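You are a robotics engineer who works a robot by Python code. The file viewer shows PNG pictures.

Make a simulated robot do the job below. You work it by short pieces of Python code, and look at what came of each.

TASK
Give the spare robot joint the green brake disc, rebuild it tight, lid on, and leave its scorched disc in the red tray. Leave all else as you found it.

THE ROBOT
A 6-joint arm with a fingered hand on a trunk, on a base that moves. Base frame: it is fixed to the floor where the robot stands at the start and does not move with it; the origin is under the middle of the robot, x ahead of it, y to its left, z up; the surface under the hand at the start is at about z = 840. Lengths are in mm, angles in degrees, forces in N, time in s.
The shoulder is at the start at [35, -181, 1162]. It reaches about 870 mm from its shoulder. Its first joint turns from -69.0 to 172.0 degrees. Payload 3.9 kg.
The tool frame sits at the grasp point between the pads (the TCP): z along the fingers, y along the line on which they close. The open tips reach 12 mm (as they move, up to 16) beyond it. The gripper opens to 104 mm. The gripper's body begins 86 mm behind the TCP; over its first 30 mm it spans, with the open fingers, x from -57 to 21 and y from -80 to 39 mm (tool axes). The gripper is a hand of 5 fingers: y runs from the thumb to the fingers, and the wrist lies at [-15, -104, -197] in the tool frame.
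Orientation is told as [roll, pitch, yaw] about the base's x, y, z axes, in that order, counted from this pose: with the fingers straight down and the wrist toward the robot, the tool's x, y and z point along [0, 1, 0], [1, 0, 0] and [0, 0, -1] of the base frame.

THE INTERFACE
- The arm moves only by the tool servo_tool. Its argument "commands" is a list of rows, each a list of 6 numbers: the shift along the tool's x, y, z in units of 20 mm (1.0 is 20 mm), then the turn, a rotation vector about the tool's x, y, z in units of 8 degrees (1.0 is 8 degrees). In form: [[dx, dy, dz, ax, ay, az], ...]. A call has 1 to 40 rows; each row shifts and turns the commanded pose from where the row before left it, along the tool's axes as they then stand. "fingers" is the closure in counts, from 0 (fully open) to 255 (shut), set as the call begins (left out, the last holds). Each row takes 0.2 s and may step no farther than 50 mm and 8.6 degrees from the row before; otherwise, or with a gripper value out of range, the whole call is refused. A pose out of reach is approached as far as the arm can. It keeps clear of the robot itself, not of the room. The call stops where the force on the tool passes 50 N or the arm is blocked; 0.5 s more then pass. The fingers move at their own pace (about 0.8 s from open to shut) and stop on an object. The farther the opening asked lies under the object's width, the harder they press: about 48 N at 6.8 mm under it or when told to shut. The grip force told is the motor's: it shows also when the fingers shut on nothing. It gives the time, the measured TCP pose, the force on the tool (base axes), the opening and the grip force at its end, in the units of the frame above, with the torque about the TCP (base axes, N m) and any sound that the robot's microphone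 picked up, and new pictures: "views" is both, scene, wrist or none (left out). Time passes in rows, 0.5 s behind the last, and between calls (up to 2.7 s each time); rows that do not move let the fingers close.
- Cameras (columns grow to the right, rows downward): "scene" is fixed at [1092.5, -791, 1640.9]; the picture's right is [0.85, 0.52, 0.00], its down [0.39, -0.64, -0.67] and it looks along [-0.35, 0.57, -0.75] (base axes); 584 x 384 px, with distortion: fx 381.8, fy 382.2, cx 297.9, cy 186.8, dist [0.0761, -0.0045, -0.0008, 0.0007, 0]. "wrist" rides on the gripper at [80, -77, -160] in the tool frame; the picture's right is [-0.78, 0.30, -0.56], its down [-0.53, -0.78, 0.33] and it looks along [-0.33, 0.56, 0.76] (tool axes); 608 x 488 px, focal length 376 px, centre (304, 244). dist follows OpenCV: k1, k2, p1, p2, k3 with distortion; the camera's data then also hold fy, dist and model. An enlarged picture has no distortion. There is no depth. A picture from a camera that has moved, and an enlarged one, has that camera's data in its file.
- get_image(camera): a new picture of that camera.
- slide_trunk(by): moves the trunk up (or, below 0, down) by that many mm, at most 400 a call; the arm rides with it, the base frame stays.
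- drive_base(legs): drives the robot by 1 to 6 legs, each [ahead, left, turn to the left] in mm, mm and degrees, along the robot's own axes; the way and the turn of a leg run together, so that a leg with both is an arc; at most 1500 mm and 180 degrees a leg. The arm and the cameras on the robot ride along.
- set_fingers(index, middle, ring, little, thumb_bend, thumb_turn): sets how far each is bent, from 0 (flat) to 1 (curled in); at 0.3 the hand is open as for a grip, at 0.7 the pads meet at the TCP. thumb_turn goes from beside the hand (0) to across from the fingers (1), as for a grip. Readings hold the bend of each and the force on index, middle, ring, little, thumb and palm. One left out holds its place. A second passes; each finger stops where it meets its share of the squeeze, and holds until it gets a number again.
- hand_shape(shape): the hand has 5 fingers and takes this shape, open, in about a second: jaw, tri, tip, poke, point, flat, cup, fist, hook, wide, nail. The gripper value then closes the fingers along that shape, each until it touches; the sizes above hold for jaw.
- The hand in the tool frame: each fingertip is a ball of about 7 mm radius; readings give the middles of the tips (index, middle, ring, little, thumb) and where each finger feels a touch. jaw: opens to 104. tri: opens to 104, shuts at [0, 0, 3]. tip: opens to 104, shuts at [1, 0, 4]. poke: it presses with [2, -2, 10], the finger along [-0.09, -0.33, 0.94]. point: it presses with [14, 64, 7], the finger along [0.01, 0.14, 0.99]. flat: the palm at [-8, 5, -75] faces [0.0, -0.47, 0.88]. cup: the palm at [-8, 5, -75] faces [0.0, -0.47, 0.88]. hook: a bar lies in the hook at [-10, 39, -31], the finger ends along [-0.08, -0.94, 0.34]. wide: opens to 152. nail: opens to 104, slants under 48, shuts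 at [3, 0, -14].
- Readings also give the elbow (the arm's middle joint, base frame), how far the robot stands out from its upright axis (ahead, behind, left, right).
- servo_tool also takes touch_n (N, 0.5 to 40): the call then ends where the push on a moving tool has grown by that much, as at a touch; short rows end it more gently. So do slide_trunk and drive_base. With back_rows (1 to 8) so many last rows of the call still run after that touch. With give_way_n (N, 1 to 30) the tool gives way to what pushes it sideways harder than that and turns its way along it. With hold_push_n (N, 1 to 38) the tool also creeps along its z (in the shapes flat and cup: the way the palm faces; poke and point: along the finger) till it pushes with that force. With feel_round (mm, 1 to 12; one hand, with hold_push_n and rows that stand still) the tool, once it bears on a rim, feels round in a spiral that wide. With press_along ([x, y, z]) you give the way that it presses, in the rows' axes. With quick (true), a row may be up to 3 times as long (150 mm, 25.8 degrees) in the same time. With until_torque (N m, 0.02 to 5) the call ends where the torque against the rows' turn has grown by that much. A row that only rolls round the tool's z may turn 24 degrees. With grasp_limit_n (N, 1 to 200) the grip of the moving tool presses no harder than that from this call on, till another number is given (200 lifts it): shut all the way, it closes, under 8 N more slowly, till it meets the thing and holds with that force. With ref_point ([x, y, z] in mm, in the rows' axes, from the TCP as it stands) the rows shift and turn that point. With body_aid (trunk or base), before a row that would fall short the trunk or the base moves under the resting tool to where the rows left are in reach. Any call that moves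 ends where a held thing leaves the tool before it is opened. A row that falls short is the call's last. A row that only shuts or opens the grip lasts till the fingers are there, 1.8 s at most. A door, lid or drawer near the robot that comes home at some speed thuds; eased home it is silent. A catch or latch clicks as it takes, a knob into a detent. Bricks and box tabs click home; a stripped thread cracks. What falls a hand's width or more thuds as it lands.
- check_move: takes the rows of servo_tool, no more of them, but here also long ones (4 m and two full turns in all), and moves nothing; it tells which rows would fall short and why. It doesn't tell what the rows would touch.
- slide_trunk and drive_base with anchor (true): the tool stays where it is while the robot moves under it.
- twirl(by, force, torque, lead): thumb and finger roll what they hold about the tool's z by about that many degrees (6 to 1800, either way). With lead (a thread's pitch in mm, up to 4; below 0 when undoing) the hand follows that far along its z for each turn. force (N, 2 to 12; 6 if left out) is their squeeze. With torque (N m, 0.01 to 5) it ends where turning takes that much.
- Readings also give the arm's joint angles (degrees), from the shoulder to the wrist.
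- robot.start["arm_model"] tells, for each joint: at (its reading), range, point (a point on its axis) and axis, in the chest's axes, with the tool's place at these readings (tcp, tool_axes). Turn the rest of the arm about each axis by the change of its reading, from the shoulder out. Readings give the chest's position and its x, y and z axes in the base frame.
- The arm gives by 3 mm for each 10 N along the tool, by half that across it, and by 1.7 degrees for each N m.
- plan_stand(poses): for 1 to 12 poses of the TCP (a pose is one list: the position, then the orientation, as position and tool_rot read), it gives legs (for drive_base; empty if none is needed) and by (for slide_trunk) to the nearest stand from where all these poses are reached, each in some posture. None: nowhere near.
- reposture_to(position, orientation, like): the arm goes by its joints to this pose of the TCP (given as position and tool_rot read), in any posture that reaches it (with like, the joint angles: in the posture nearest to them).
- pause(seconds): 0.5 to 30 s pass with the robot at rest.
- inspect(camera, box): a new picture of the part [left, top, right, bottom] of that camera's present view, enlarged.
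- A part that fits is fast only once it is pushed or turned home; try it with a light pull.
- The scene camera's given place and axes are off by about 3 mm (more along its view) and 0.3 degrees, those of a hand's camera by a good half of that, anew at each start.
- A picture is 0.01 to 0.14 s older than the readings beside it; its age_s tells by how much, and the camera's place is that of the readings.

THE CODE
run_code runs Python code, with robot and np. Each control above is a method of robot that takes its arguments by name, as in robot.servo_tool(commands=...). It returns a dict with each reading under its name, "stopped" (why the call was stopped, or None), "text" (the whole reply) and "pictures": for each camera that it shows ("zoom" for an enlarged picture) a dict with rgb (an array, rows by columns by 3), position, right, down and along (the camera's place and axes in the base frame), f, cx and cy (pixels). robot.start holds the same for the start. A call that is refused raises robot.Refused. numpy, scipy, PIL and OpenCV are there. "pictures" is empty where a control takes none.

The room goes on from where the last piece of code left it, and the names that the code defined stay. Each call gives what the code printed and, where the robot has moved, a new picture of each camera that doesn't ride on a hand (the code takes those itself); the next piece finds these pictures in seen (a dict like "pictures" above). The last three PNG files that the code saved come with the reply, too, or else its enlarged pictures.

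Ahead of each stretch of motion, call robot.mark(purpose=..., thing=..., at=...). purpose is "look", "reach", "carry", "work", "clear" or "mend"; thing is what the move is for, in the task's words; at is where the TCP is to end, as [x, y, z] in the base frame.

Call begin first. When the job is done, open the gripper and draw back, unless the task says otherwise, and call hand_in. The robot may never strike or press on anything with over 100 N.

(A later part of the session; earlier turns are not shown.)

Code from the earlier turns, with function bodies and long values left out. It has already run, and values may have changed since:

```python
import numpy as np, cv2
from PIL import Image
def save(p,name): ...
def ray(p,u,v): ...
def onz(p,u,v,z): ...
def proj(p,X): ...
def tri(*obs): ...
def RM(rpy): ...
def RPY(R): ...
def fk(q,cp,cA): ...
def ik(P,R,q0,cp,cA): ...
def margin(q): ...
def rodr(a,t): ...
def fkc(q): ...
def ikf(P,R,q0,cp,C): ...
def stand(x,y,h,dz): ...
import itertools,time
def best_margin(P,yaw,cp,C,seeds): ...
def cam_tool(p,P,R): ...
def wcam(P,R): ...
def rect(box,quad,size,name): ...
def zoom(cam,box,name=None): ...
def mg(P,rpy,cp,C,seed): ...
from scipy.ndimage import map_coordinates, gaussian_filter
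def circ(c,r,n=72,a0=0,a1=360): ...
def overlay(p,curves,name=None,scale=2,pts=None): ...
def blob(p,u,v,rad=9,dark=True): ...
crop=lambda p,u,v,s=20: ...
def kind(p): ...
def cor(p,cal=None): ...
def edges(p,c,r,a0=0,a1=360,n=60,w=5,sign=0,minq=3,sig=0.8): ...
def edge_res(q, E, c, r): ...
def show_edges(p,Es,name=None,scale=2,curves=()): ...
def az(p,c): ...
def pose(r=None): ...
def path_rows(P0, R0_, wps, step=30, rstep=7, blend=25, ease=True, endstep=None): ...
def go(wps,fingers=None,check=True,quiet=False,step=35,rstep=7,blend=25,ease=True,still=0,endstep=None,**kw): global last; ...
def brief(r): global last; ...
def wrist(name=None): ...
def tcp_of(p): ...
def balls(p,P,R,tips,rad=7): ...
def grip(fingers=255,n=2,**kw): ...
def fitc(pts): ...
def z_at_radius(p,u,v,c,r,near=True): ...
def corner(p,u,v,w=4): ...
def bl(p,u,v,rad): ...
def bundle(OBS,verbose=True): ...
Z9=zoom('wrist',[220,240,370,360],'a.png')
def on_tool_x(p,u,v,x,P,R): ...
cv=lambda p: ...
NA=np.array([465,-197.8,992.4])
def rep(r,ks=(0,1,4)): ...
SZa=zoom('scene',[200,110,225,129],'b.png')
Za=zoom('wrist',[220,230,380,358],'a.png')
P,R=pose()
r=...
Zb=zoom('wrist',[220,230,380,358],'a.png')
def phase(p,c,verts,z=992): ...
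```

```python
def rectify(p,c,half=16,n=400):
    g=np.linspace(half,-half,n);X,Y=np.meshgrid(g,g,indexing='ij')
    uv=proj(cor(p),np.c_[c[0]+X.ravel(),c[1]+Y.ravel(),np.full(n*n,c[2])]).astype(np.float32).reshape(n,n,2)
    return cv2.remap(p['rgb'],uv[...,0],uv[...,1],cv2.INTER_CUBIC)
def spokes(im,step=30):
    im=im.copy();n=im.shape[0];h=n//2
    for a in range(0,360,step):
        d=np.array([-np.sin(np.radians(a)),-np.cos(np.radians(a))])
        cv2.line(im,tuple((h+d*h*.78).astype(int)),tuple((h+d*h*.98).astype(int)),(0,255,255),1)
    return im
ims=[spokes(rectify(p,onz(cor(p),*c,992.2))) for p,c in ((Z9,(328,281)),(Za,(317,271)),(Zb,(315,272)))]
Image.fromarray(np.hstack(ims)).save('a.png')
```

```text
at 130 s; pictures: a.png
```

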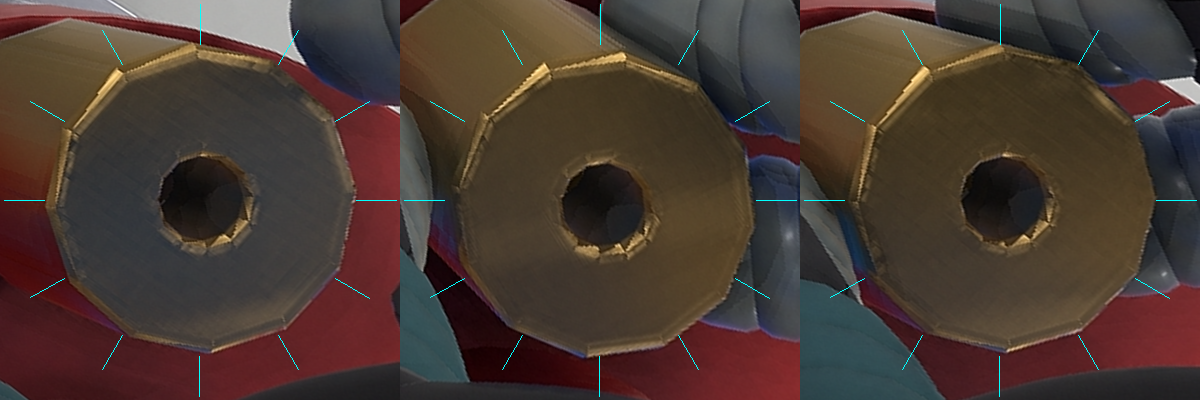

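```python
P,R=pose();n=R.T@(NA-P)
r=robot.servo_tool(commands=[[0,0,0,0,0,-0.75]]*5+[[0]*6]*2,ref_point=[float(n[0]),float(n[1]),0]);last=r;brief(r);rep(r)
Zc=zoom('wrist',[220,230,380,358],'b.png')
ims=[spokes(rectify(p,[465.3,-197.8,992.2])) for p in (Za,Zb,Zc)]
Image.fromarray(np.hstack(ims)).save('a.png')
```

```text
None t 131.2 P [462.5, -196.3, 984.2] [-0.3, -0.1, -36.7] F [2.8, -0.8, 0.1] M [-0.04, -0.03, -0.06] w 20.2 g 18.9 ff [7.4, 10.1, 0.0, 0.0, 15.4, 0.0]
    ['mean force: [2.87, -0.1, 0.61]', 'touch: [[6.6, 12.7, 2.9], [-8.1, 13.9, 4.1], -, -, [-1.9, -8.2, 1.5]]', "joints allow a turn about the tool's z of: [60.0, -40.0]"]
P [ 462.5 -196.3  984.2] nut [ 0.25  2.92 -8.2 ] w 20.2 Ft [ 1.63  2.36 -0.61] M [-0.05 -0.01  0.06] 
     f0[ 8.8 17.6  2.8] r17.0 az-7 z981.4 f1[-9.  17.7  3.6] r17.5 az-69 z980.7 f4[ -1.3 -14.    1.9] r17.0 az149 z982.3 
    ff [7.4, 10.1, 0.0, 0.0, 15.4, 0.0] [[6.6, 12.7, 2.9], [-8.1, 13.9, 4.1], None, None, [-1.9, -8.2, 1.5]]
at 131 s; pictures: scene, b.png, a.png
```

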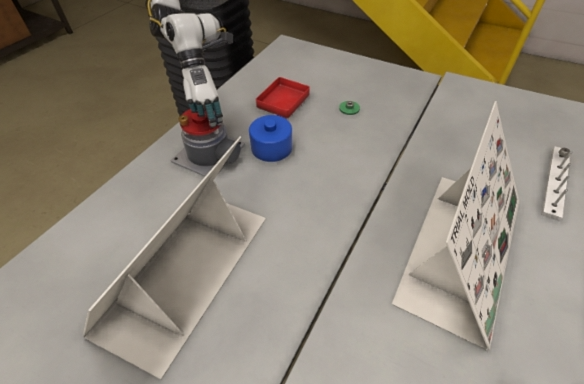

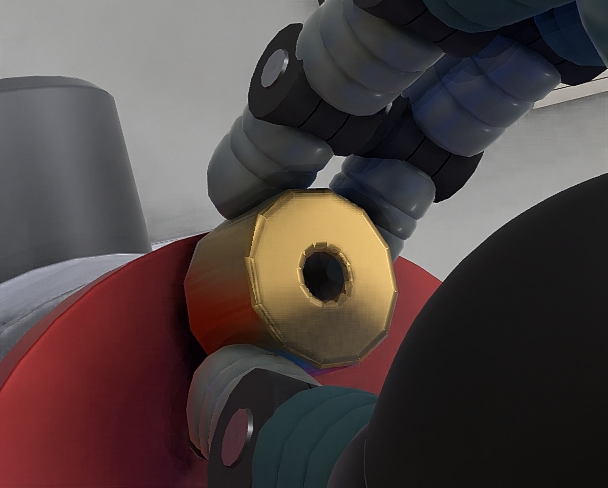

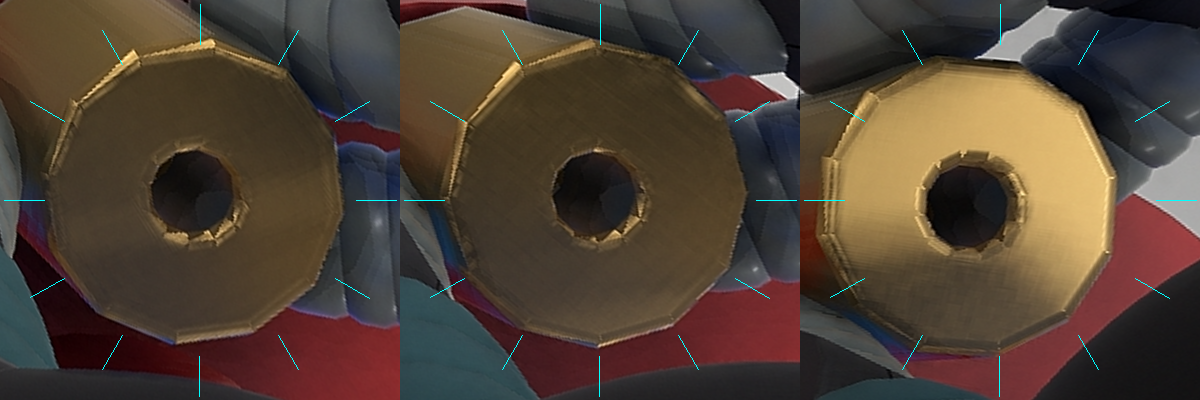

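```python
r=robot.servo_tool(commands=[[0]*6]*2,fingers=165);last=r
r=go([([465,-197.8,985.5],[0,0,-66])],quiet=True);rep(r)
r=robot.hand_shape(shape='tip');last=r
r=robot.servo_tool(commands=[[0]*6]*4,fingers=178);last=r;rep(r,(0,4))
r=robot.servo_tool(commands=[[0]*6]*3,fingers=204,grasp_limit_n=6);last=r;print(r['grip_force']);rep(r,(0,4))
Zc=zoom('wrist',[220,230,380,358],'b.png')
```

```text
P [ 465.8 -198.3  986.9] nut [-0.52 -0.79 -5.5 ] w 37.2 Ft [-0.03  0.32  0.4 ] M [0.   0.   0.01] 
     f0[ 8.1 26.2  3.1] r28.3 az-48 z983.8 f1[-9.6 25.1  4.3] r27.4 az-85 z982.6 f4[ -0.1 -26.4   3.2] r25.6 az113 z983.7 
    ff [0.0, 0.0, 0.0, 0.0, 0.0, 0.0] None
P [ 464.2 -200.   985.4] nut [ 1.65 -1.7  -6.99] w 31.5 Ft [-0.03  0.13  0.08] M [ 0.   -0.   -0.01] 
     f0[-0.8 22.5  4.2] r24.3 az-71 z981.1 f4[ -0.6 -24.    3.9] r22.5 az120 z981.6 
    ff [0.0, 0.0, 0.0, 0.0, 0.1, 0.0] None
6.4
P [ 464.2 -200.1  985.2] nut [ 1.69 -1.79 -7.19] w 22.4 Ft [-0.15  0.11 -0.01] M [-0.01 -0.   -0.02] 
     f0[ 0.1 15.6  4.1] r17.4 az-71 z981.0 f4[ -0.3 -19.3   1.7] r17.7 az121 z983.6 
    ff [5.1, 0.0, 0.0, 0.0, 4.8, 0.0] [[-0.6, 10.5, 4.6], None, None, None, [1.6, -12.1, 2.3]]
at 138 s; pictures: scene, b.png
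```

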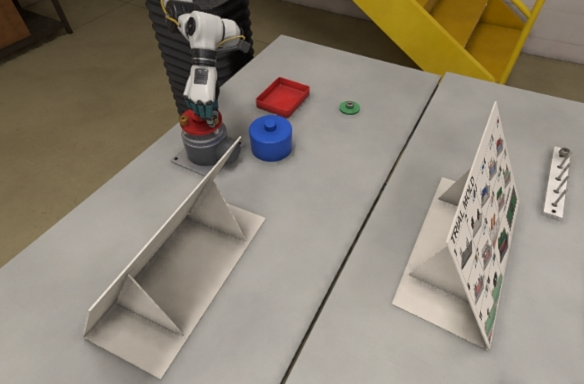

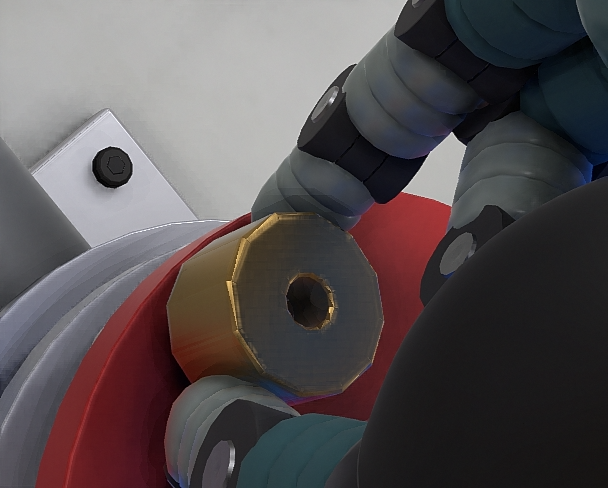

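```python
SZ0=zoom('scene',[200,110,225,129])
r=robot.twirl(by=-360,force=7,lead=-1.5);brief(r);rep(r,(0,4))
Zd=zoom('wrist',[220,230,380,358],'a.png');SZd=zoom('scene',[200,110,225,129],'b.png')
```

```text
None t 208.2 P [467.0, -198.3, 993.2] [0.8, 0.5, -65.5] F [-0.9, 0.0, 0.4] M [-0.01, 0.05, 0.0] w 29.0 g 0.1 ff [0.0, 0.0, 0.1, 0.1, 0.1, 0.1]
    ['mean force: [0.12, -0.29, 2.72]', 'fingers rolled: -360.0', 'strokes: 7']
P [ 467.  -198.3  993.2] nut [-1.62 -1.28  0.79] w 29.0 Ft [ 0.03  0.29 -2.72] M [ 0.01 -0.05  0.  ] 
     f0[ 0.5 22.3  3.6] r23.7 az-60 z989.4 f4[  0.4 -23.9   3.1] r22.7 az109 z990.3 
    ff [0.0, 0.0, 0.1, 0.1, 0.1, 0.1] None
at 208 s; pictures: scene, a.png, b.png
```

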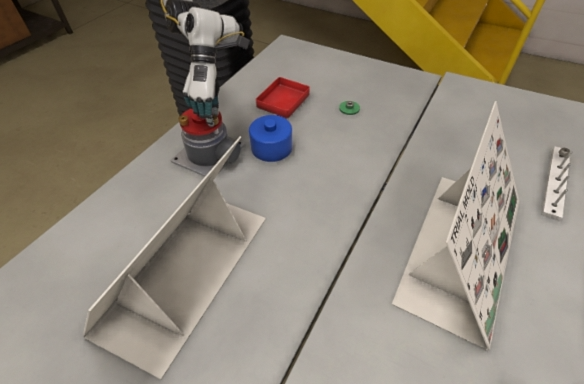

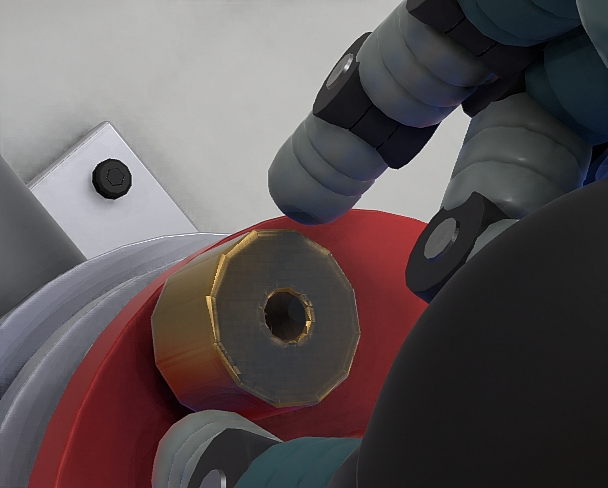

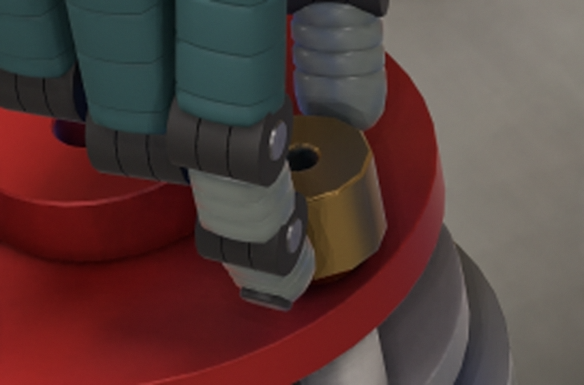

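```python
def darkc(p,u,v,rad):
    g=gaussian_filter(p['rgb'].astype(float)[...,0],1);u0,v0=int(u),int(v)
    w=g[v0-rad:v0+rad+1,u0-rad:u0+rad+1];yy,xx=np.mgrid[-rad:rad+1,-rad:rad+1]
    t=(w.min()+np.median(w))/2;m=(w<t)*(xx**2+yy**2<=rad*rad)
    return u0+(m*xx).sum()/m.sum(),v0+(m*yy).sum()/m.sum(),m.sum()
for p in (SZa,SZ0,SZd): print(darkc(p,302,158,26))
print(proj(cor(SZd),[[465,-197.8,992.4],[465,-197.8,993.4]]))
Image.fromarray(np.hstack([p['rgb'][80:320,200:420] for p in (SZa,SZ0,SZd)])).resize((1320,480)).save('a.png')
```

```text
(np.float64(296.1419185282523), np.float64(161.3850197109067), np.int64(761))
(np.float64(307.57564575645756), np.float64(161.37638376383765), np.int64(271))
(np.float64(301.2127236580517), np.float64(159.34194831013917), np.int64(503))
[[298.86 159.07]
 [297.91 154.4 ]]
at 208 s; pictures: a.png
```

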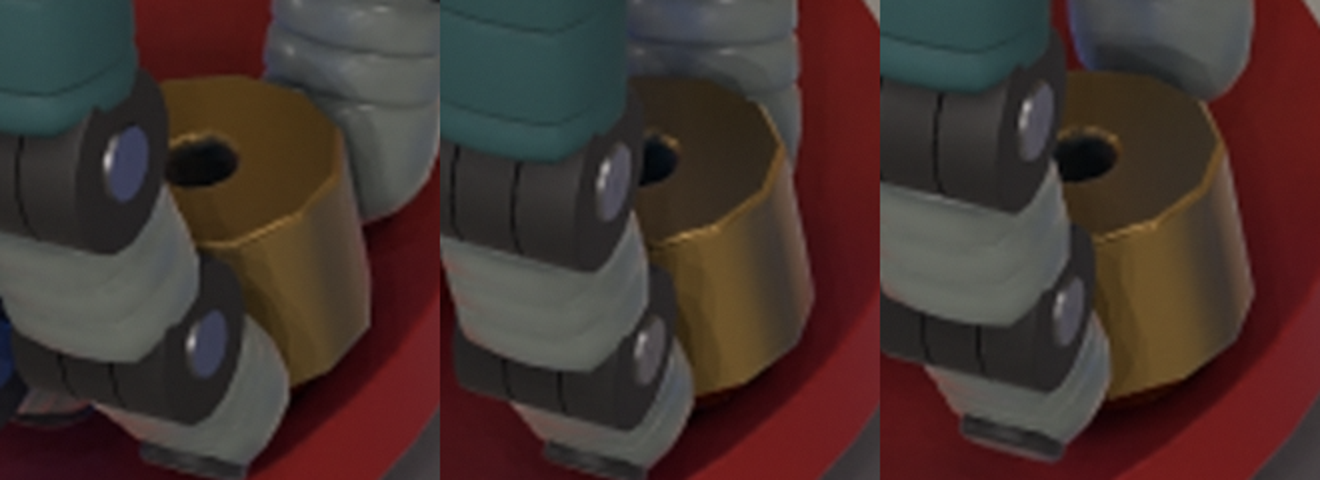

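```python
def holev(p,u0=303,u1=309,v0=120,v1=190):
    g=p['rgb'].astype(float)[v0:v1,u0:u1,0].mean(1);k=g.argmin();t=(g.min()+np.median(g))/2
    a=k
    while g[a]<t:a-=1
    b=k
    while g[b]<t:b+=1
    top=a+(g[a]-t)/(g[a]-g[a+1]);bot=b-(g[b]-t)/(g[b]-g[b-1])
    return round(v0+top,2),round(v0+bot,2),round(v0+(top+bot)/2,2)
for p in (SZa,SZ0,SZd): print(holev(p))
p=zoom('wrist',[280,298,312,324]);im=p['rgb'].astype(float);im=np.clip((im/90)**.7*255,0,255).astype(np.uint8);Image.fromarray(im).save('a.png')
```

```text
(np.float64(150.59), np.float64(172.01), np.float64(161.3))
(np.float64(150.51), np.float64(170.79), np.float64(160.65))
(np.float64(148.98), np.float64(168.6), np.float64(158.79))
at 208 s; pictures: a.png
```

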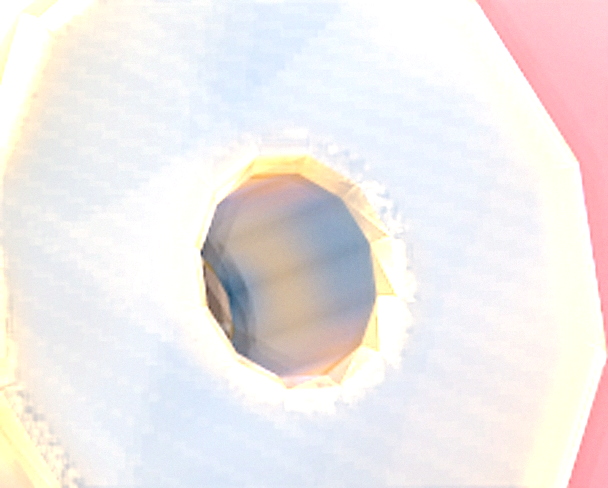

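```python
def rot_rows(deg,mx=20):
    n=int(np.ceil(abs(deg)/mx));return [[0,0,0,0,0,-deg/n/8]]*n   # deg>0: anticlockwise from above
def corr_row(T,gain=0.8,dead=0.4):
    P,R=pose();e=np.array(T)-P
    e=np.where(np.abs(e)<dead,0,e)*gain
    return [float(a) for a in np.r_[R.T@e/20,0,0,0]]
def sv(rows,**kw):
    global last
    last=robot.servo_tool(commands=rows,**kw);return last
def short(r):
    P,R=pose(r);return 'P %s yaw %.0f w %.1f F %s Mz %.2f ff %.1f %.1f %s'%(P,r['tool_rot'][2],r['grip_width'],np.array(r['ft_force']),r['moment'][2],r['finger forces'][0],r['finger forces'][4],r['stopped'] or '')
t0=time.time()
robot.mark(purpose='work',thing='first brass nut',at=[465,-198,990])
r=sv(rot_rows(-88-last['tool_rot'][2]),fingers=178);print(short(r))
r=sv([corr_row([465,-197.8,986.5],1),[0]*6]);print(short(r))
for i in range(3):
    r=sv([[0]*6]*3+rot_rows(54),fingers=208,grasp_limit_n=8);print('T',short(r))
    if min(r['finger forces'][0],r['finger forces'][4])<2: break
    r=sv([[0]*6]*2+rot_rows(-54),fingers=178);print('R',short(r))
print(time.time()-t0,r['clock'])
SZe=zoom('scene',[200,110,225,129],'b.png');Ze=zoom('wrist',[220,230,380,358],'a.png');print(holev(SZe))
```

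```text
P [ 466.6 -198.9  992.4] yaw -88 w 29.0 F [-0.1 -0.1 -0.7] Mz 0.02 ff 0.0 0.0 
P [ 465.2 -196.4  987.1] yaw -88 w 29.0 F [-0.4  0.2 -0.3] Mz 0.01 ff 0.0 0.0 
T P [ 464.1 -197.1  987.5] yaw -34 w 19.4 F [-0.8 -0.9 -0.3] Mz -0.04 ff 3.3 3.0 
R P [ 464.1 -197.4  988. ] yaw -88 w 31.9 F [-0.9  0.4  0. ] Mz -0.01 ff 0.1 0.1 
T P [ 464.6 -197.1  988. ] yaw -34 w 22.9 F [-1.2 -3.4  1.1] Mz -0.07 ff 6.1 5.7 
R P [ 464.2 -197.8  986. ] yaw -88 w 31.9 F [0.7 1.3 0. ] Mz -0.02 ff 0.0 0.0 
T P [ 465.4 -197.5  987.3] yaw -34 w 22.7 F [-1.6 -2.7 -0.3] Mz -0.01 ff 6.0 6.4 
R P [ 464.7 -196.2  987.3] yaw -88 w 32.3 F [ 0.  -0.2 -0.9] Mz -0.05 ff 0.0 0.0 
9.38632845878601 223.6
(np.float64(146.79), np.float64(166.54), np.float64(156.67))
at 224 s; pictures: scene, b.png, a.png
```

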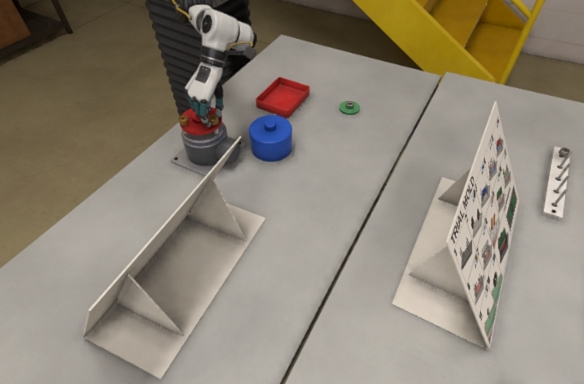

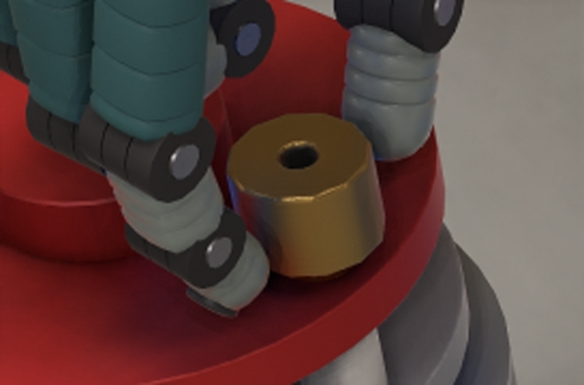

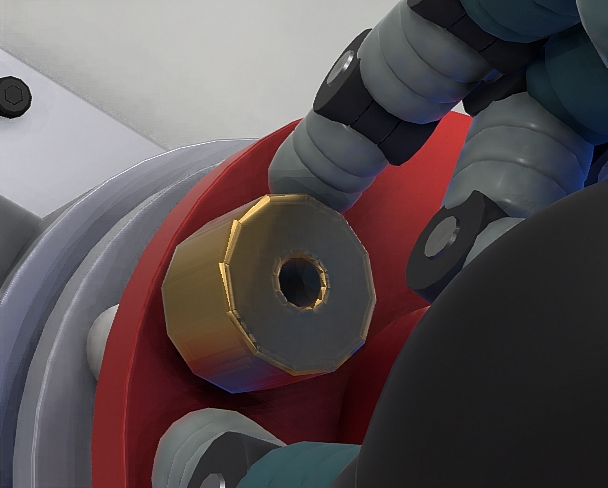

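```python
def nutA_rise(prev):
    p=zoom('scene',[200,110,225,129]);v=int(161.3-prev*4.67);u=int(round(305-prev*0.95))
    return (161.3-holev(p,u-3,u+3,v-30,v+28)[2])/4.67,p
riseA=[1.0]
def strokes_A(n):
    for i in range(n):
        r=sv([[0]*6]*3+rot_rows(54),fingers=208,grasp_limit_n=8);s1=short(r)
        if min(r['finger forces'][0],r['finger forces'][4])<1.5 or np.linalg.norm(r['ft_force'])>10 or r['stopped'] or 'heard' in r['text']:
            print('CHECK',s1,r.get('heard'));return
        T_=[465,-197.8,987+riseA[-1]-1]
        r=sv([[0]*6,corr_row(T_,.5,1.0)]+rot_rows(-54),fingers=178)
        h,p=nutA_rise(riseA[-1]);riseA.append(h);print(round(h,2),s1,r.get('heard') or '')
        if len(riseA)>3 and riseA[-1]-riseA[-3]<0.12: print('no more rise');return
strokes_A(20)
SZe=zoom('scene',[200,110,225,129],'b.png');Ze=zoom('wrist',[220,230,380,358],'a.png')
```

```text
1.06 P [ 464.  -197.9  989.1] yaw -34 w 21.1 F [0.7 0.3 0.3] Mz 0.00 ff 2.8 2.6  
1.15 P [ 464.7 -196.2  987.1] yaw -34 w 20.8 F [-1.4 -0.2  0.3] Mz -0.04 ff 6.2 6.6  
1.32 P [ 465.  -197.5  987.1] yaw -34 w 21.4 F [1.7 0.1 1.6] Mz 0.00 ff 6.9 6.5  
1.45 P [ 465.  -198.   986.1] yaw -34 w 20.8 F [ 0.6 -1.   0.3] Mz 0.00 ff 5.5 4.3  
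1.57 P [ 465.2 -198.8  987.9] yaw -34 w 19.2 F [-1.2 -1.3  0.8] Mz 0.02 ff 5.7 4.7  
1.69 P [ 463.7 -197.8  987. ] yaw -34 w 18.8 F [ 0.8 -1.9 -0.2] Mz 0.00 ff 6.4 5.4  
1.81 P [ 465.9 -197.9  986.9] yaw -34 w 18.6 F [ 0.9  0.1 -0.1] Mz -0.01 ff 6.6 6.2  
1.92 P [ 465.9 -198.1  986.9] yaw -34 w 20.1 F [ 1.8 -0.9  0. ] Mz -0.04 ff 6.6 5.2  
2.07 P [ 464.7 -197.3  986. ] yaw -34 w 21.9 F [-1.5 -0.4  0.3] Mz -0.05 ff 5.5 6.9  
2.14 P [ 465.3 -196.5  988.8] yaw -34 w 20.4 F [-0.2 -0.9  0.2] Mz -0.01 ff 6.6 5.7  
2.34 P [ 466.3 -196.9  989. ] yaw -34 w 19.9 F [-1.3  0.  -0.2] Mz -0.04 ff 5.5 7.0  
2.44 P [ 465.8 -198.1  987.2] yaw -34 w 22.4 F [-0.6 -0.8 -0.9] Mz -0.03 ff 6.5 5.8  
2.58 P [ 465.6 -198.5  988.2] yaw -34 w 22.5 F [-0.6 -1.6 -0.1] Mz -0.05 ff 5.7 5.8  
2.67 P [ 465.8 -198.   988.8] yaw -34 w 21.0 F [-0.2  1.4  1.3] Mz -0.03 ff 5.1 6.6  
2.83 P [ 464.8 -197.2  988.7] yaw -34 w 20.9 F [-0.4  1.5  1.5] Mz -0.06 ff 5.7 6.8  
2.9 P [ 463.9 -198.8  988.2] yaw -34 w 21.6 F [ 0.8  0.5 -0.8] Mz -0.02 ff 6.1 6.1  
3.08 P [ 465.3 -197.9  989.7] yaw -34 w 21.3 F [-0.8 -0.4  0.3] Mz -0.04 ff 6.3 6.4  
3.16 P [ 465.8 -198.4  989. ] yaw -34 w 22.4 F [-0.1 -1.  -0.1] Mz -0.02 ff 6.7 6.3  
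3.34 P [ 465.1 -197.   988.6] yaw -34 w 19.6 F [ 0.8  0.  -0.1] Mz -0.01 ff 7.2 5.7  
3.45 P [ 465.5 -197.5  989.6] yaw -34 w 18.9 F [ 1.4 -2.7  0.3] Mz -0.03 ff 7.3 5.0
at 313 s; pictures: scene, b.png, a.png
```

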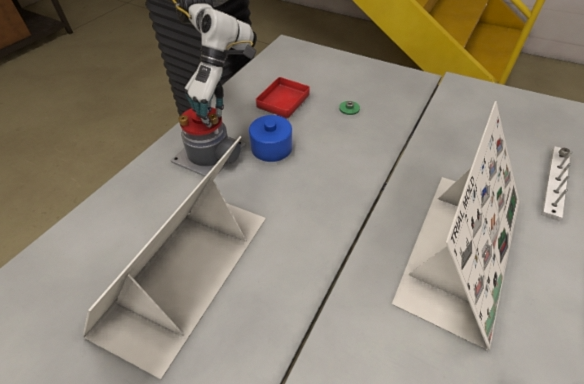

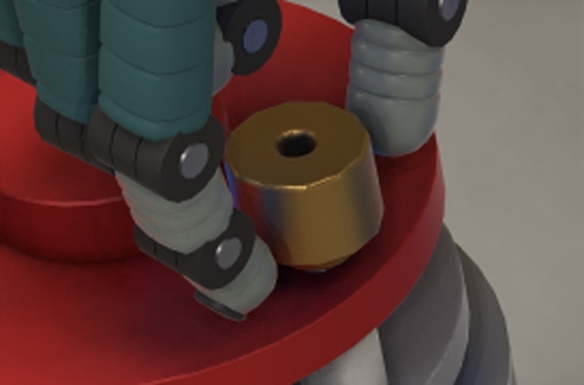

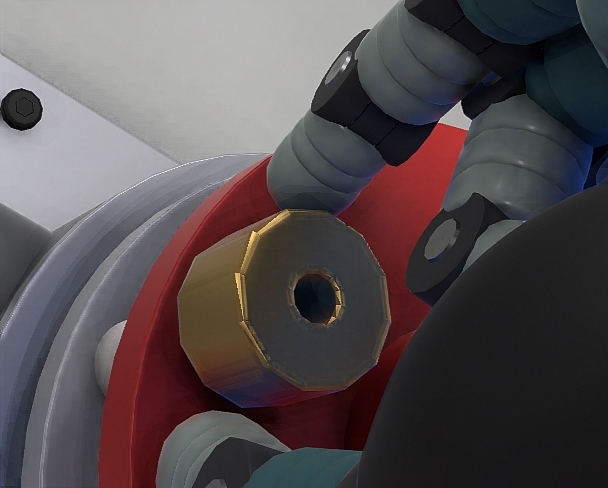

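```python
def strokes_A(n):
    for i in range(n):
        h=riseA[-1];span=58 if h<6.5 else 90
        r=sv([[0]*6]*3+rot_rows(span),fingers=208,grasp_limit_n=8);s1=short(r)
        if min(r['finger forces'][0],r['finger forces'][4])<1.5 or np.linalg.norm(r['ft_force'])>10 or r['stopped'] or 'heard' in r['text']:
            print('CHECK',s1,r.get('heard'));return
        T_=[465,-197.8,987+h if h<5 else 990+h]
        r=sv([[0]*6,corr_row(T_,.5,1.0)]+rot_rows(-span),fingers=178)
        h,p=nutA_rise(riseA[-1]);riseA.append(h);print(round(h,2),s1,r.get('heard') or '')
        if len(riseA)>3 and riseA[-1]-riseA[-3]<0.12: print('no more rise');return
strokes_A(20)
SZe=zoom('scene',[200,110,225,129],'b.png');Ze=zoom('wrist',[220,230,380,358],'a.png')
```

```text
3.58 P [ 464.9 -196.2  989.5] yaw -30 w 21.0 F [ 1.3 -0.5  0.5] Mz 0.01 ff 6.6 5.9  
3.73 P [ 466.4 -198.2  988.7] yaw -30 w 22.5 F [-0.5 -1.1  0. ] Mz -0.04 ff 6.5 5.9  
3.55 P [ 465.6 -197.4  989.6] yaw -30 w 21.8 F [ 0.1  3.3 -0.2] Mz -0.02 ff 6.1 7.6  
no more rise
at 327 s; pictures: scene, b.png, a.png
```

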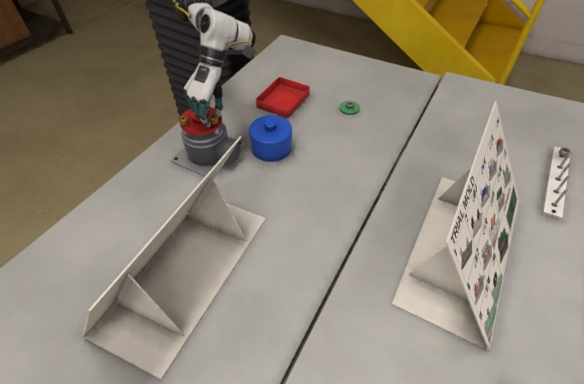

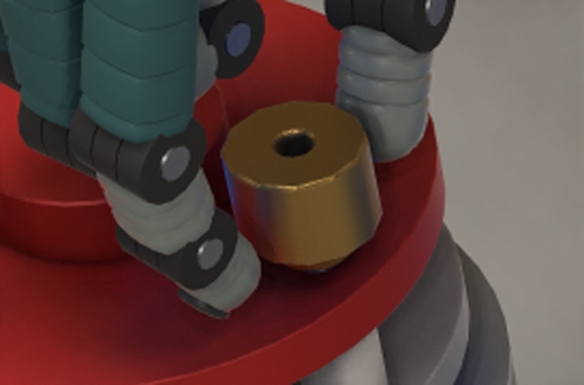

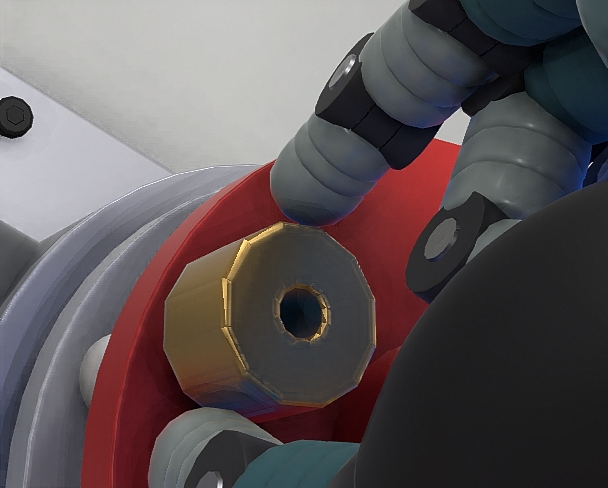

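```python
robot.mark(purpose='carry',thing='first brass nut',at=[435,-50,856])
r=sv([corr_row([464.6,-197.6,991.5],1),[0]*6]);print(short(r))
r=sv([[0]*6]*3,fingers=208,grasp_limit_n=8);print(short(r));rep(r,(0,4))
r=sv([[0,0,-0.15,0,0,0]]*3+[[0,0,-0.25,0,0,0]]*4,touch_n=4);print(short(r))
SZe=zoom('scene',[195,100,230,129],'b.png');Ze=zoom('wrist',[220,230,380,390],'a.png')
```

```text
P [ 464.8 -197.6  991.8] yaw -88 w 31.0 F [-0.7  0.   0.7] Mz 0.00 ff 0.0 0.0 
P [ 464.8 -197.7  991.5] yaw -88 w 22.2 F [0.  0.3 0.2] Mz 0.04 ff 6.3 6.3 
P [ 464.8 -197.7  991.5] nut [ 0.2  0.1 -0.9] w 22.2 Ft [-0.19  0.15 -0.14] M [-0.02 -0.03 -0.04] 
     f0[ 1.2 16.7  4. ] r16.6 az-84 z987.3 f4[  1.2 -16.8   3. ] r17.0 az89 z988.7 
    ff [6.3, 0.0, 0.0, 0.0, 6.3, 0.0] [[-0.1, 11.6, 3.2], None, None, None, [1.8, -11.5, 2.9]]
P [ 464.  -197.7 1022.2] yaw -88 w 22.2 F [-0.4 -0.2 -0.8] Mz 0.00 ff 6.4 6.3
at 331 s; pictures: scene, b.png, a.png
```

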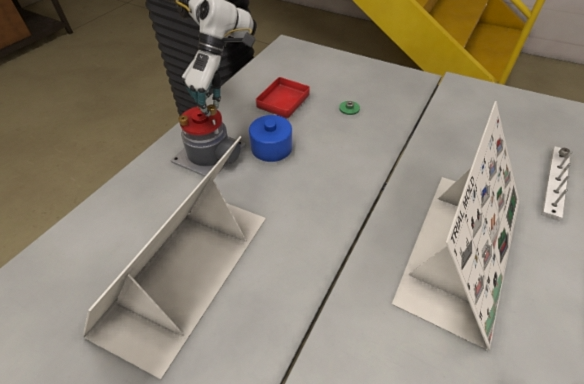

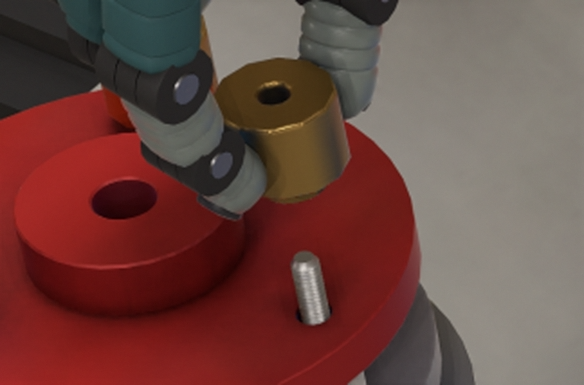

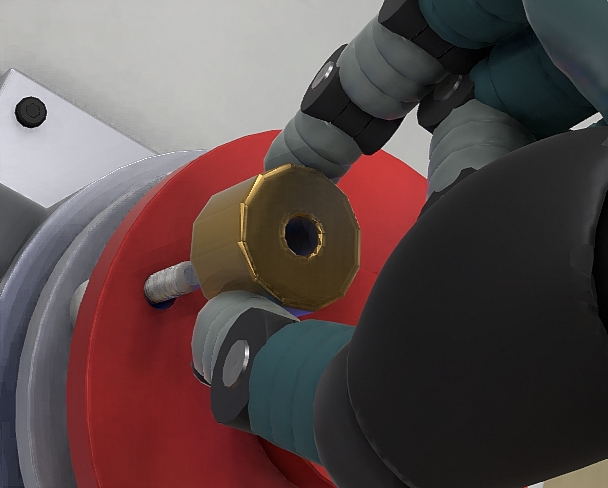

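```python
print('stud tip',onz(cor(SZe),304,258,990),'hole',onz(cor(SZe),314,316,972),onz(cor(Ze),160,288,972))
ZnutHeld=Ze;PnutHeld=pose()
r=go([([445,-90,1015],[0,0,-50]),([435,-50,940],[0,0,-15]),([435,-50,865],None)],blend=45)
r=go([([435,-50,850],None)],step=2.5,ease=False,touch_n=1.5)
Zp=zoom('wrist',[220,230,380,390],'a.png');SZp=zoom('scene',[215,100,275,150],'b.png')
```

```text
stud tip [ 469.84 -202.12  990.  ] hole [ 466.69 -199.62  972.  ] [ 466.78 -196.26  972.  ]
None t 334.6 P [436.2, -49.1, 862.5] [-0.1, 0.2, -15.2] F [-0.2, -0.3, -0.4] M [0.0, 0.01, -0.02] w 22.1 g 7.8 ff [6.2, 0.1, 0.1, 0.0, 6.3, 0.0]
    ['touch: [[-0.4, 12.8, 4.0], -, -, -, [2.1, -11.5, 3.6]]', "joints allow a turn about the tool's z of: [120.0, -80.0]"]
stopped in row 5: the force on the tool changed by as much as was asked; the commanded pose now lies on the row's line, as far along as the tool got t 336.2 P [436.3, -48.2, 855.5] [-0.1, 0.1, -15.2] F [-0.7, -0.9, 1.1] M [-0.02, 0.04, 0.02] w 21.6 g 7.8 ff [6.5, 0.1, 0.0, 0.0, 6.4, 0.1]
    ['touch: [[0.9, 12.2, 3.0], -, -, -, [1.9, -11.0, 3.5]]', "joints allow a turn about the tool's z of: [120.0, -80.0]", "stopped in row 5: the force on the tool changed by as much as was asked; the commanded pose now lies on the row's line, as far along as the tool got"]
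at 336 s; pictures: scene, a.png, b.png
```

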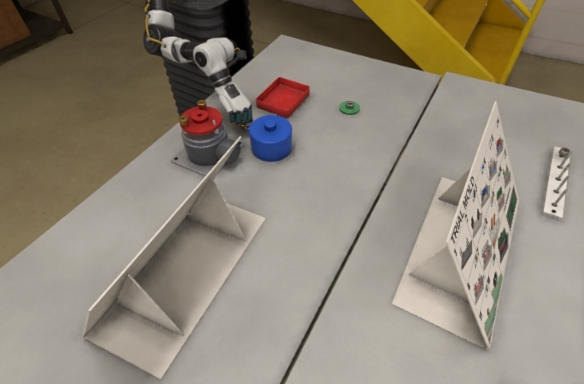

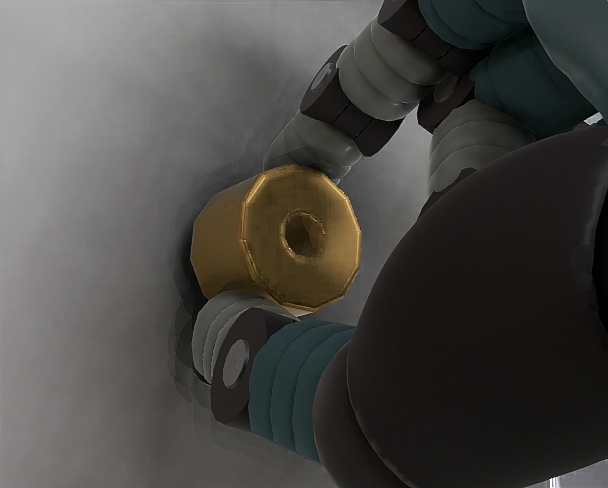

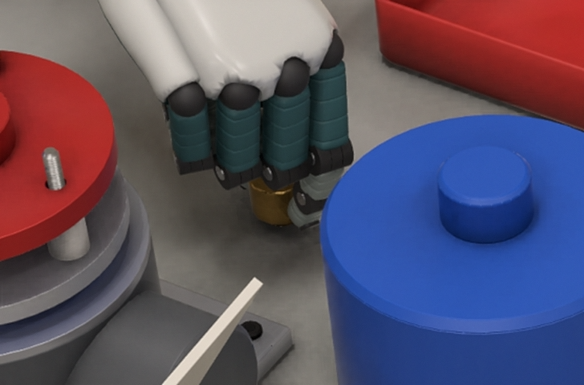

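```python
PUT={'nA':pose()}
robot.mark(purpose='clear',thing='first brass nut',at=[436,-48,900])
r=sv([[0]*6]*2,fingers=165)
r=go([([436,-48.5,885],None)],quiet=True,step=15,ease=False)
Zq=zoom('wrist',[180,250,380,410],'c.png')
robot.mark(purpose='reach',thing='second brass nut',at=[396,-162,986])
r=go([([425,-65,1010],None),([396,-162,1025],[0,0,-18]),([396,-162,1008],None)],blend=40,still=1)
ZB=zoom('wrist',[180,230,380,390],'a.png');SZB=zoom('scene',[175,85,235,135],'b.png')
```

```text
None t 340.6 P [394.0, -161.4, 1008.9] [0.2, 0.0, -17.9] F [0.4, -0.5, -0.1] M [0.03, -0.02, 0.05] w 39.2 g 0.1 ff [0.0, 0.1, 0.1, 0.0, 0.0, 0.1]
    ["joints allow a turn about the tool's z of: [120.0, -70.0]"]
at 341 s; pictures: scene, c.png, a.png, b.png
```

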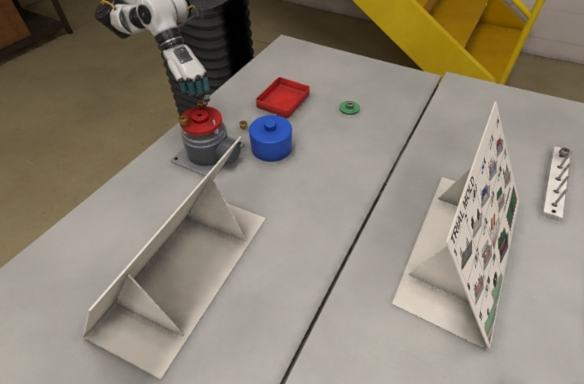

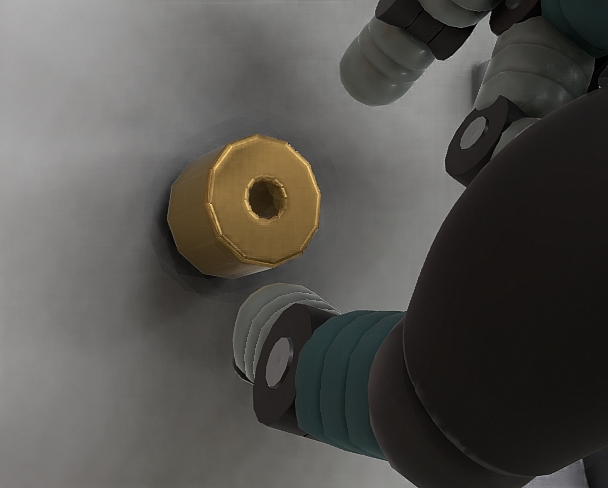

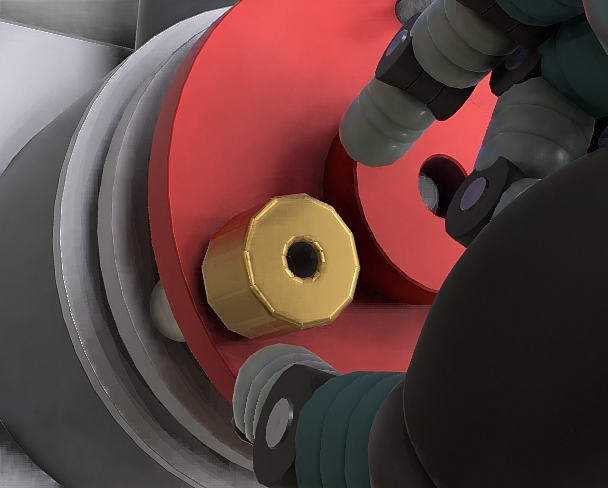

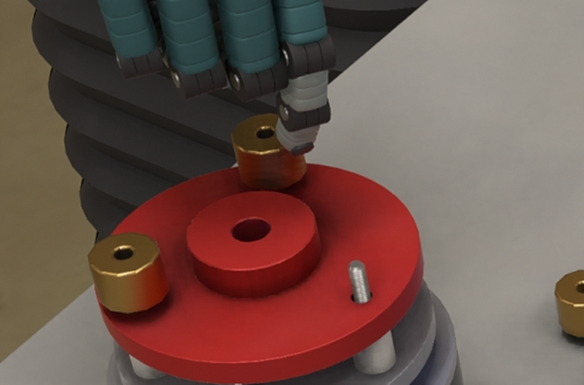

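```python
print('nut A on table',onz(cor(Zq),266,198,860.3))
NB=onz(cor(ZB),303,259,992.4);print(NB,onz(cor(SZB),265,132,992.4),onz(cor(SZB),122,253,992.4))
NA=np.array([NB[0],NB[1],992.4])
r=go([([NB[0],NB[1],986.5],[0,0,-14])],fingers=176,step=6,endstep=2,still=1,quiet=True);rep(r,(0,4))
if np.abs(pose()[0]-[NB[0],NB[1],986]).max()>1.5:
    r=sv([corr_row([NB[0],NB[1],986],.8),[0]*6]);rep(r,(0,4))
r=sv([[0]*6]*3,fingers=204,grasp_limit_n=6);print(r['grip_force']);rep(r,(0,4))
Zc=zoom('wrist',[220,230,380,358],'b.png')
```

```text
nut A on table [437.16 -49.95 860.3 ]
[ 395.26 -161.55  992.4 ] [ 394.5 -161.7  992.4] [ 398.62 -241.96  992.4 ]
P [ 396.9 -160.3  985.9] nut [-1.62 -1.24 -6.51] w 33.0 Ft [ 0.14 -0.24 -0.5 ] M [-0.    0.02 -0.02] 
     f0[ 0.6 23.2  3.9] r24.6 az-9 z982.2 f4[ -0.2 -24.1   3.3] r22.8 az162 z982.4 
    ff [0.0, 0.0, 0.1, 0.0, 0.0, 0.0] None
P [ 396.1 -161.6  985.3] nut [-0.17 -0.78 -7.11] w 33.0 Ft [ 0.75 -0.71 -0.01] M [ 0.   -0.02 -0.  ] 
     f0[ 0.6 23.2  3.9] r24.1 az-12 z981.6 f4[ -0.2 -24.1   3.3] r23.2 az166 z981.8 
    ff [0.1, 0.1, 0.1, 0.0, 0.1, 0.0] None
6.2
P [ 395.7 -161.5  985. ] nut [-0.17 -0.37 -7.4 ] w 24.9 Ft [-0.07 -1.16 -0.18] M [ 0.02  0.04 -0.02] 
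     f0[-0.3 15.6  3.2] r16.0 az-15 z981.9 f4[ -0.7 -18.8   1.9] r18.4 az167 z983.0 
    ff [2.7, 0.0, 0.0, 0.0, 4.4, 0.0] [[2.0, 10.8, 2.5], None, None, None, [-0.8, -13.1, 1.9]]
at 344 s; pictures: scene, b.png
```

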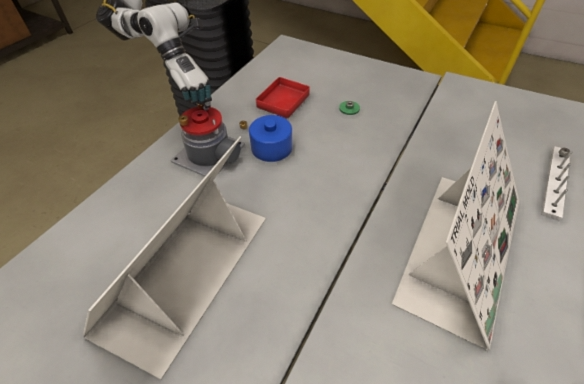

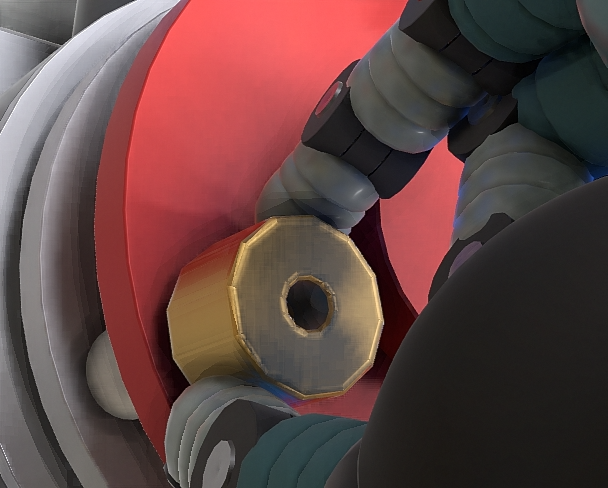

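```python
robot.mark(purpose='work',thing='second brass nut',at=[395.5,-161.6,990])
print(robot.check_move(commands=[[0,0,0,0,0,-1]]*9)['text'])
r=sv([[0]*6]*2+rot_rows(62,10),fingers=218,grasp_limit_n=15);print(short(r));rep(r,(0,4))
Zd=zoom('wrist',[220,230,380,358],'b.png');SZd=zoom('scene',[190,92,215,111],'c.png')
ims=[spokes(rectify(p,[395.5,-161.6,992.2])) for p in (Zc,Zd)]
Image.fromarray(np.hstack(ims)).save('a.png')
```

```text
would fall short: row 9 (row 9: the arm is stretched; short by 0.0 mm and 7.0 degrees; the last pose is in reach with the trunk moved by -100.0 mm; with body_aid the robot looks for a place from which the rows are in reach)
fingertips at the last pose, as now bent (base frame): [[404.0, -149.0, 983.0], [400.0, -169.0, 1043.0], [413.0, -180.0, 1050.0], [423.0, -187.0, 1056.0], [385.0, -178.0, 984.0]]
P [ 396.7 -163.6  985.3] yaw 48 w 20.2 F [-3.6  2.7  0.1] Mz -0.32 ff 15.6 18.2 
P [ 396.7 -163.6  985.3] nut [ 2.41  0.58 -7.11] w 20.2 Ft [ 4.48 -0.42 -0.13] M [ 0.   -0.02  0.32] 
     f0[-0.3 14.8  2.8] r14.5 az37 z982.6 f4[  5.  -17.1   3.4] r17.8 az-140 z981.8 
    ff [15.6, 0.0, 0.1, 0.0, 18.2, 0.1] [[1.5, 11.4, 2.8], None, None, None, [3.3, -13.5, 3.1]]
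at 346 s; pictures: scene, b.png, c.png, a.png
```

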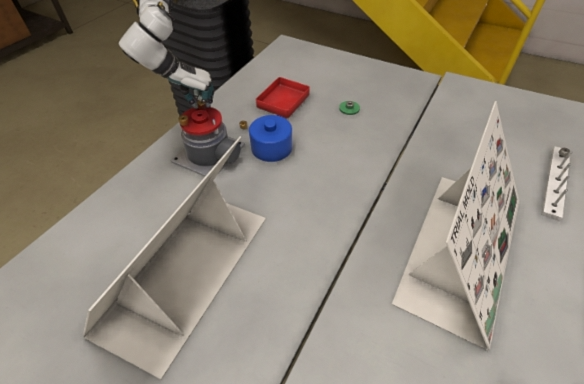

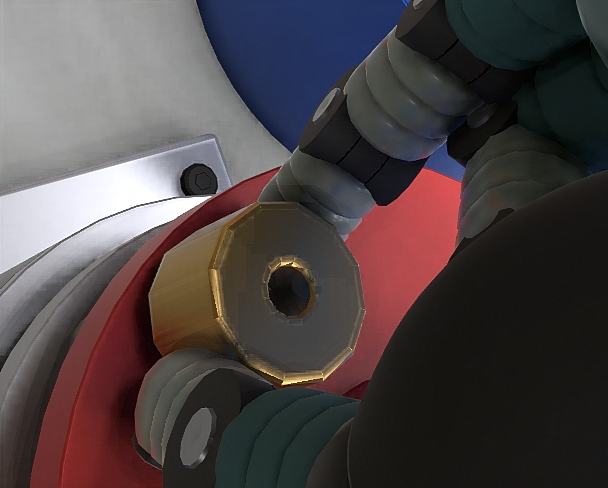

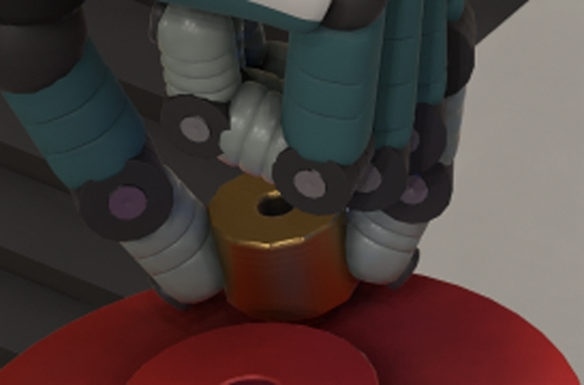

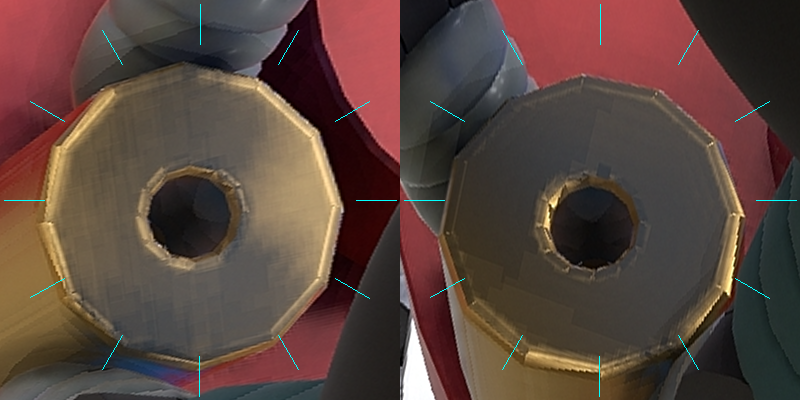

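```python
r=sv([[0]*6]*2+rot_rows(-60),fingers=176);print(short(r))
TB=[395.5,-161.6,985.5]
r=sv([corr_row(TB,.9),[0]*6]);rep(r,(0,4))
r=sv([[0]*6]*3,fingers=206,grasp_limit_n=8);print(short(r))
r=sv([[0]*6]*2,fingers=235,grasp_limit_n=28);print(r['grip_force']);rep(r,(0,4))
for k in range(5):
    r=sv(rot_rows(11,6));print(short(r),r.get('heard') or '')
    if np.linalg.norm(r['ft_force'])>15 or r['stopped']: break
rep(r,(0,4))
Zd=zoom('wrist',[220,230,380,358],'b.png')
ims=[spokes(rectify(p,[395.5,-161.6,992.2])) for p in (Zc,Zd)]
Image.fromarray(np.hstack(ims)).save('a.png')
```

```text
P [ 395.5 -162.2  984.9] yaw -12 w 31.9 F [0.6 0.6 1. ] Mz 0.01 ff 0.0 0.0 
P [ 395.3 -161.7  985. ] nut [ 0.13 -0.05 -7.4 ] w 31.9 Ft [0.6  0.89 0.3 ] M [ 0.01 -0.02 -0.02] 
     f0[-0.8 23.6  4.2] r23.7 az-14 z980.9 f4[  1.2 -24.3   3.4] r24.2 az165 z981.5 
    ff [0.0, 0.0, 0.1, 0.0, 0.0, 0.0] None
P [ 395.1 -161.2  985. ] yaw -12 w 19.2 F [-0.5 -0.1  0.1] Mz -0.01 ff 5.3 5.3 
28.4
P [ 394.9 -161.3  984.8] nut [-0.17  0.43 -7.6 ] w 17.0 Ft [-0.9   0.25 -0.08] M [-0.   -0.02  0.06] 
     f0[ 0.6 15.2  3.5] r14.8 az-9 z981.4 f4[  0.8 -16.4   2.6] r16.8 az164 z982.1 
    ff [25.9, 0.1, 0.0, 0.0, 25.4, 0.0] [[0.9, 10.7, 3.4], None, None, None, [0.0, -11.7, 3.2]]
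P [ 394.3 -163.4  984.3] yaw -1 w 17.0 F [-1.2 -3.8  0.1] Mz -0.19 ff 26.9 26.1  
P [ 394.1 -163.9  985.7] yaw 9 w 17.0 F [-1.1 -6.9 -0.7] Mz -0.39 ff 30.0 29.0  
P [ 394.9 -157.8  983.9] yaw 21 w 14.7 F [-5.6  6.9  0.4] Mz -0.08 ff 27.7 26.3  
P [ 394.2 -159.2  985.9] yaw 32 w 14.2 F [-1.1  6.4  0.4] Mz 0.02 ff 30.3 27.0  
P [ 395.3 -163.2  985.1] yaw 43 w 15.3 F [-1.4  1.6  1.1] Mz 0.05 ff 27.1 26.6  
P [ 395.3 -163.2  985.1] nut [ 1.23  1.11 -7.3 ] w 15.3 Ft [ 2.12  0.08 -1.1 ] M [ 0.02  0.04 -0.05] 
     f0[ 1.4 13.8  3.8] r12.7 az44 z981.3 f4[  1.7 -16.1   3.3] r17.2 az-138 z981.8 
    ff [27.1, 0.1, 0.0, 0.1, 26.6, 0.0] [[0.7, 9.8, 3.4], None, None, None, [1.4, -12.3, 2.5]]
at 358 s; pictures: scene, b.png, a.png
```

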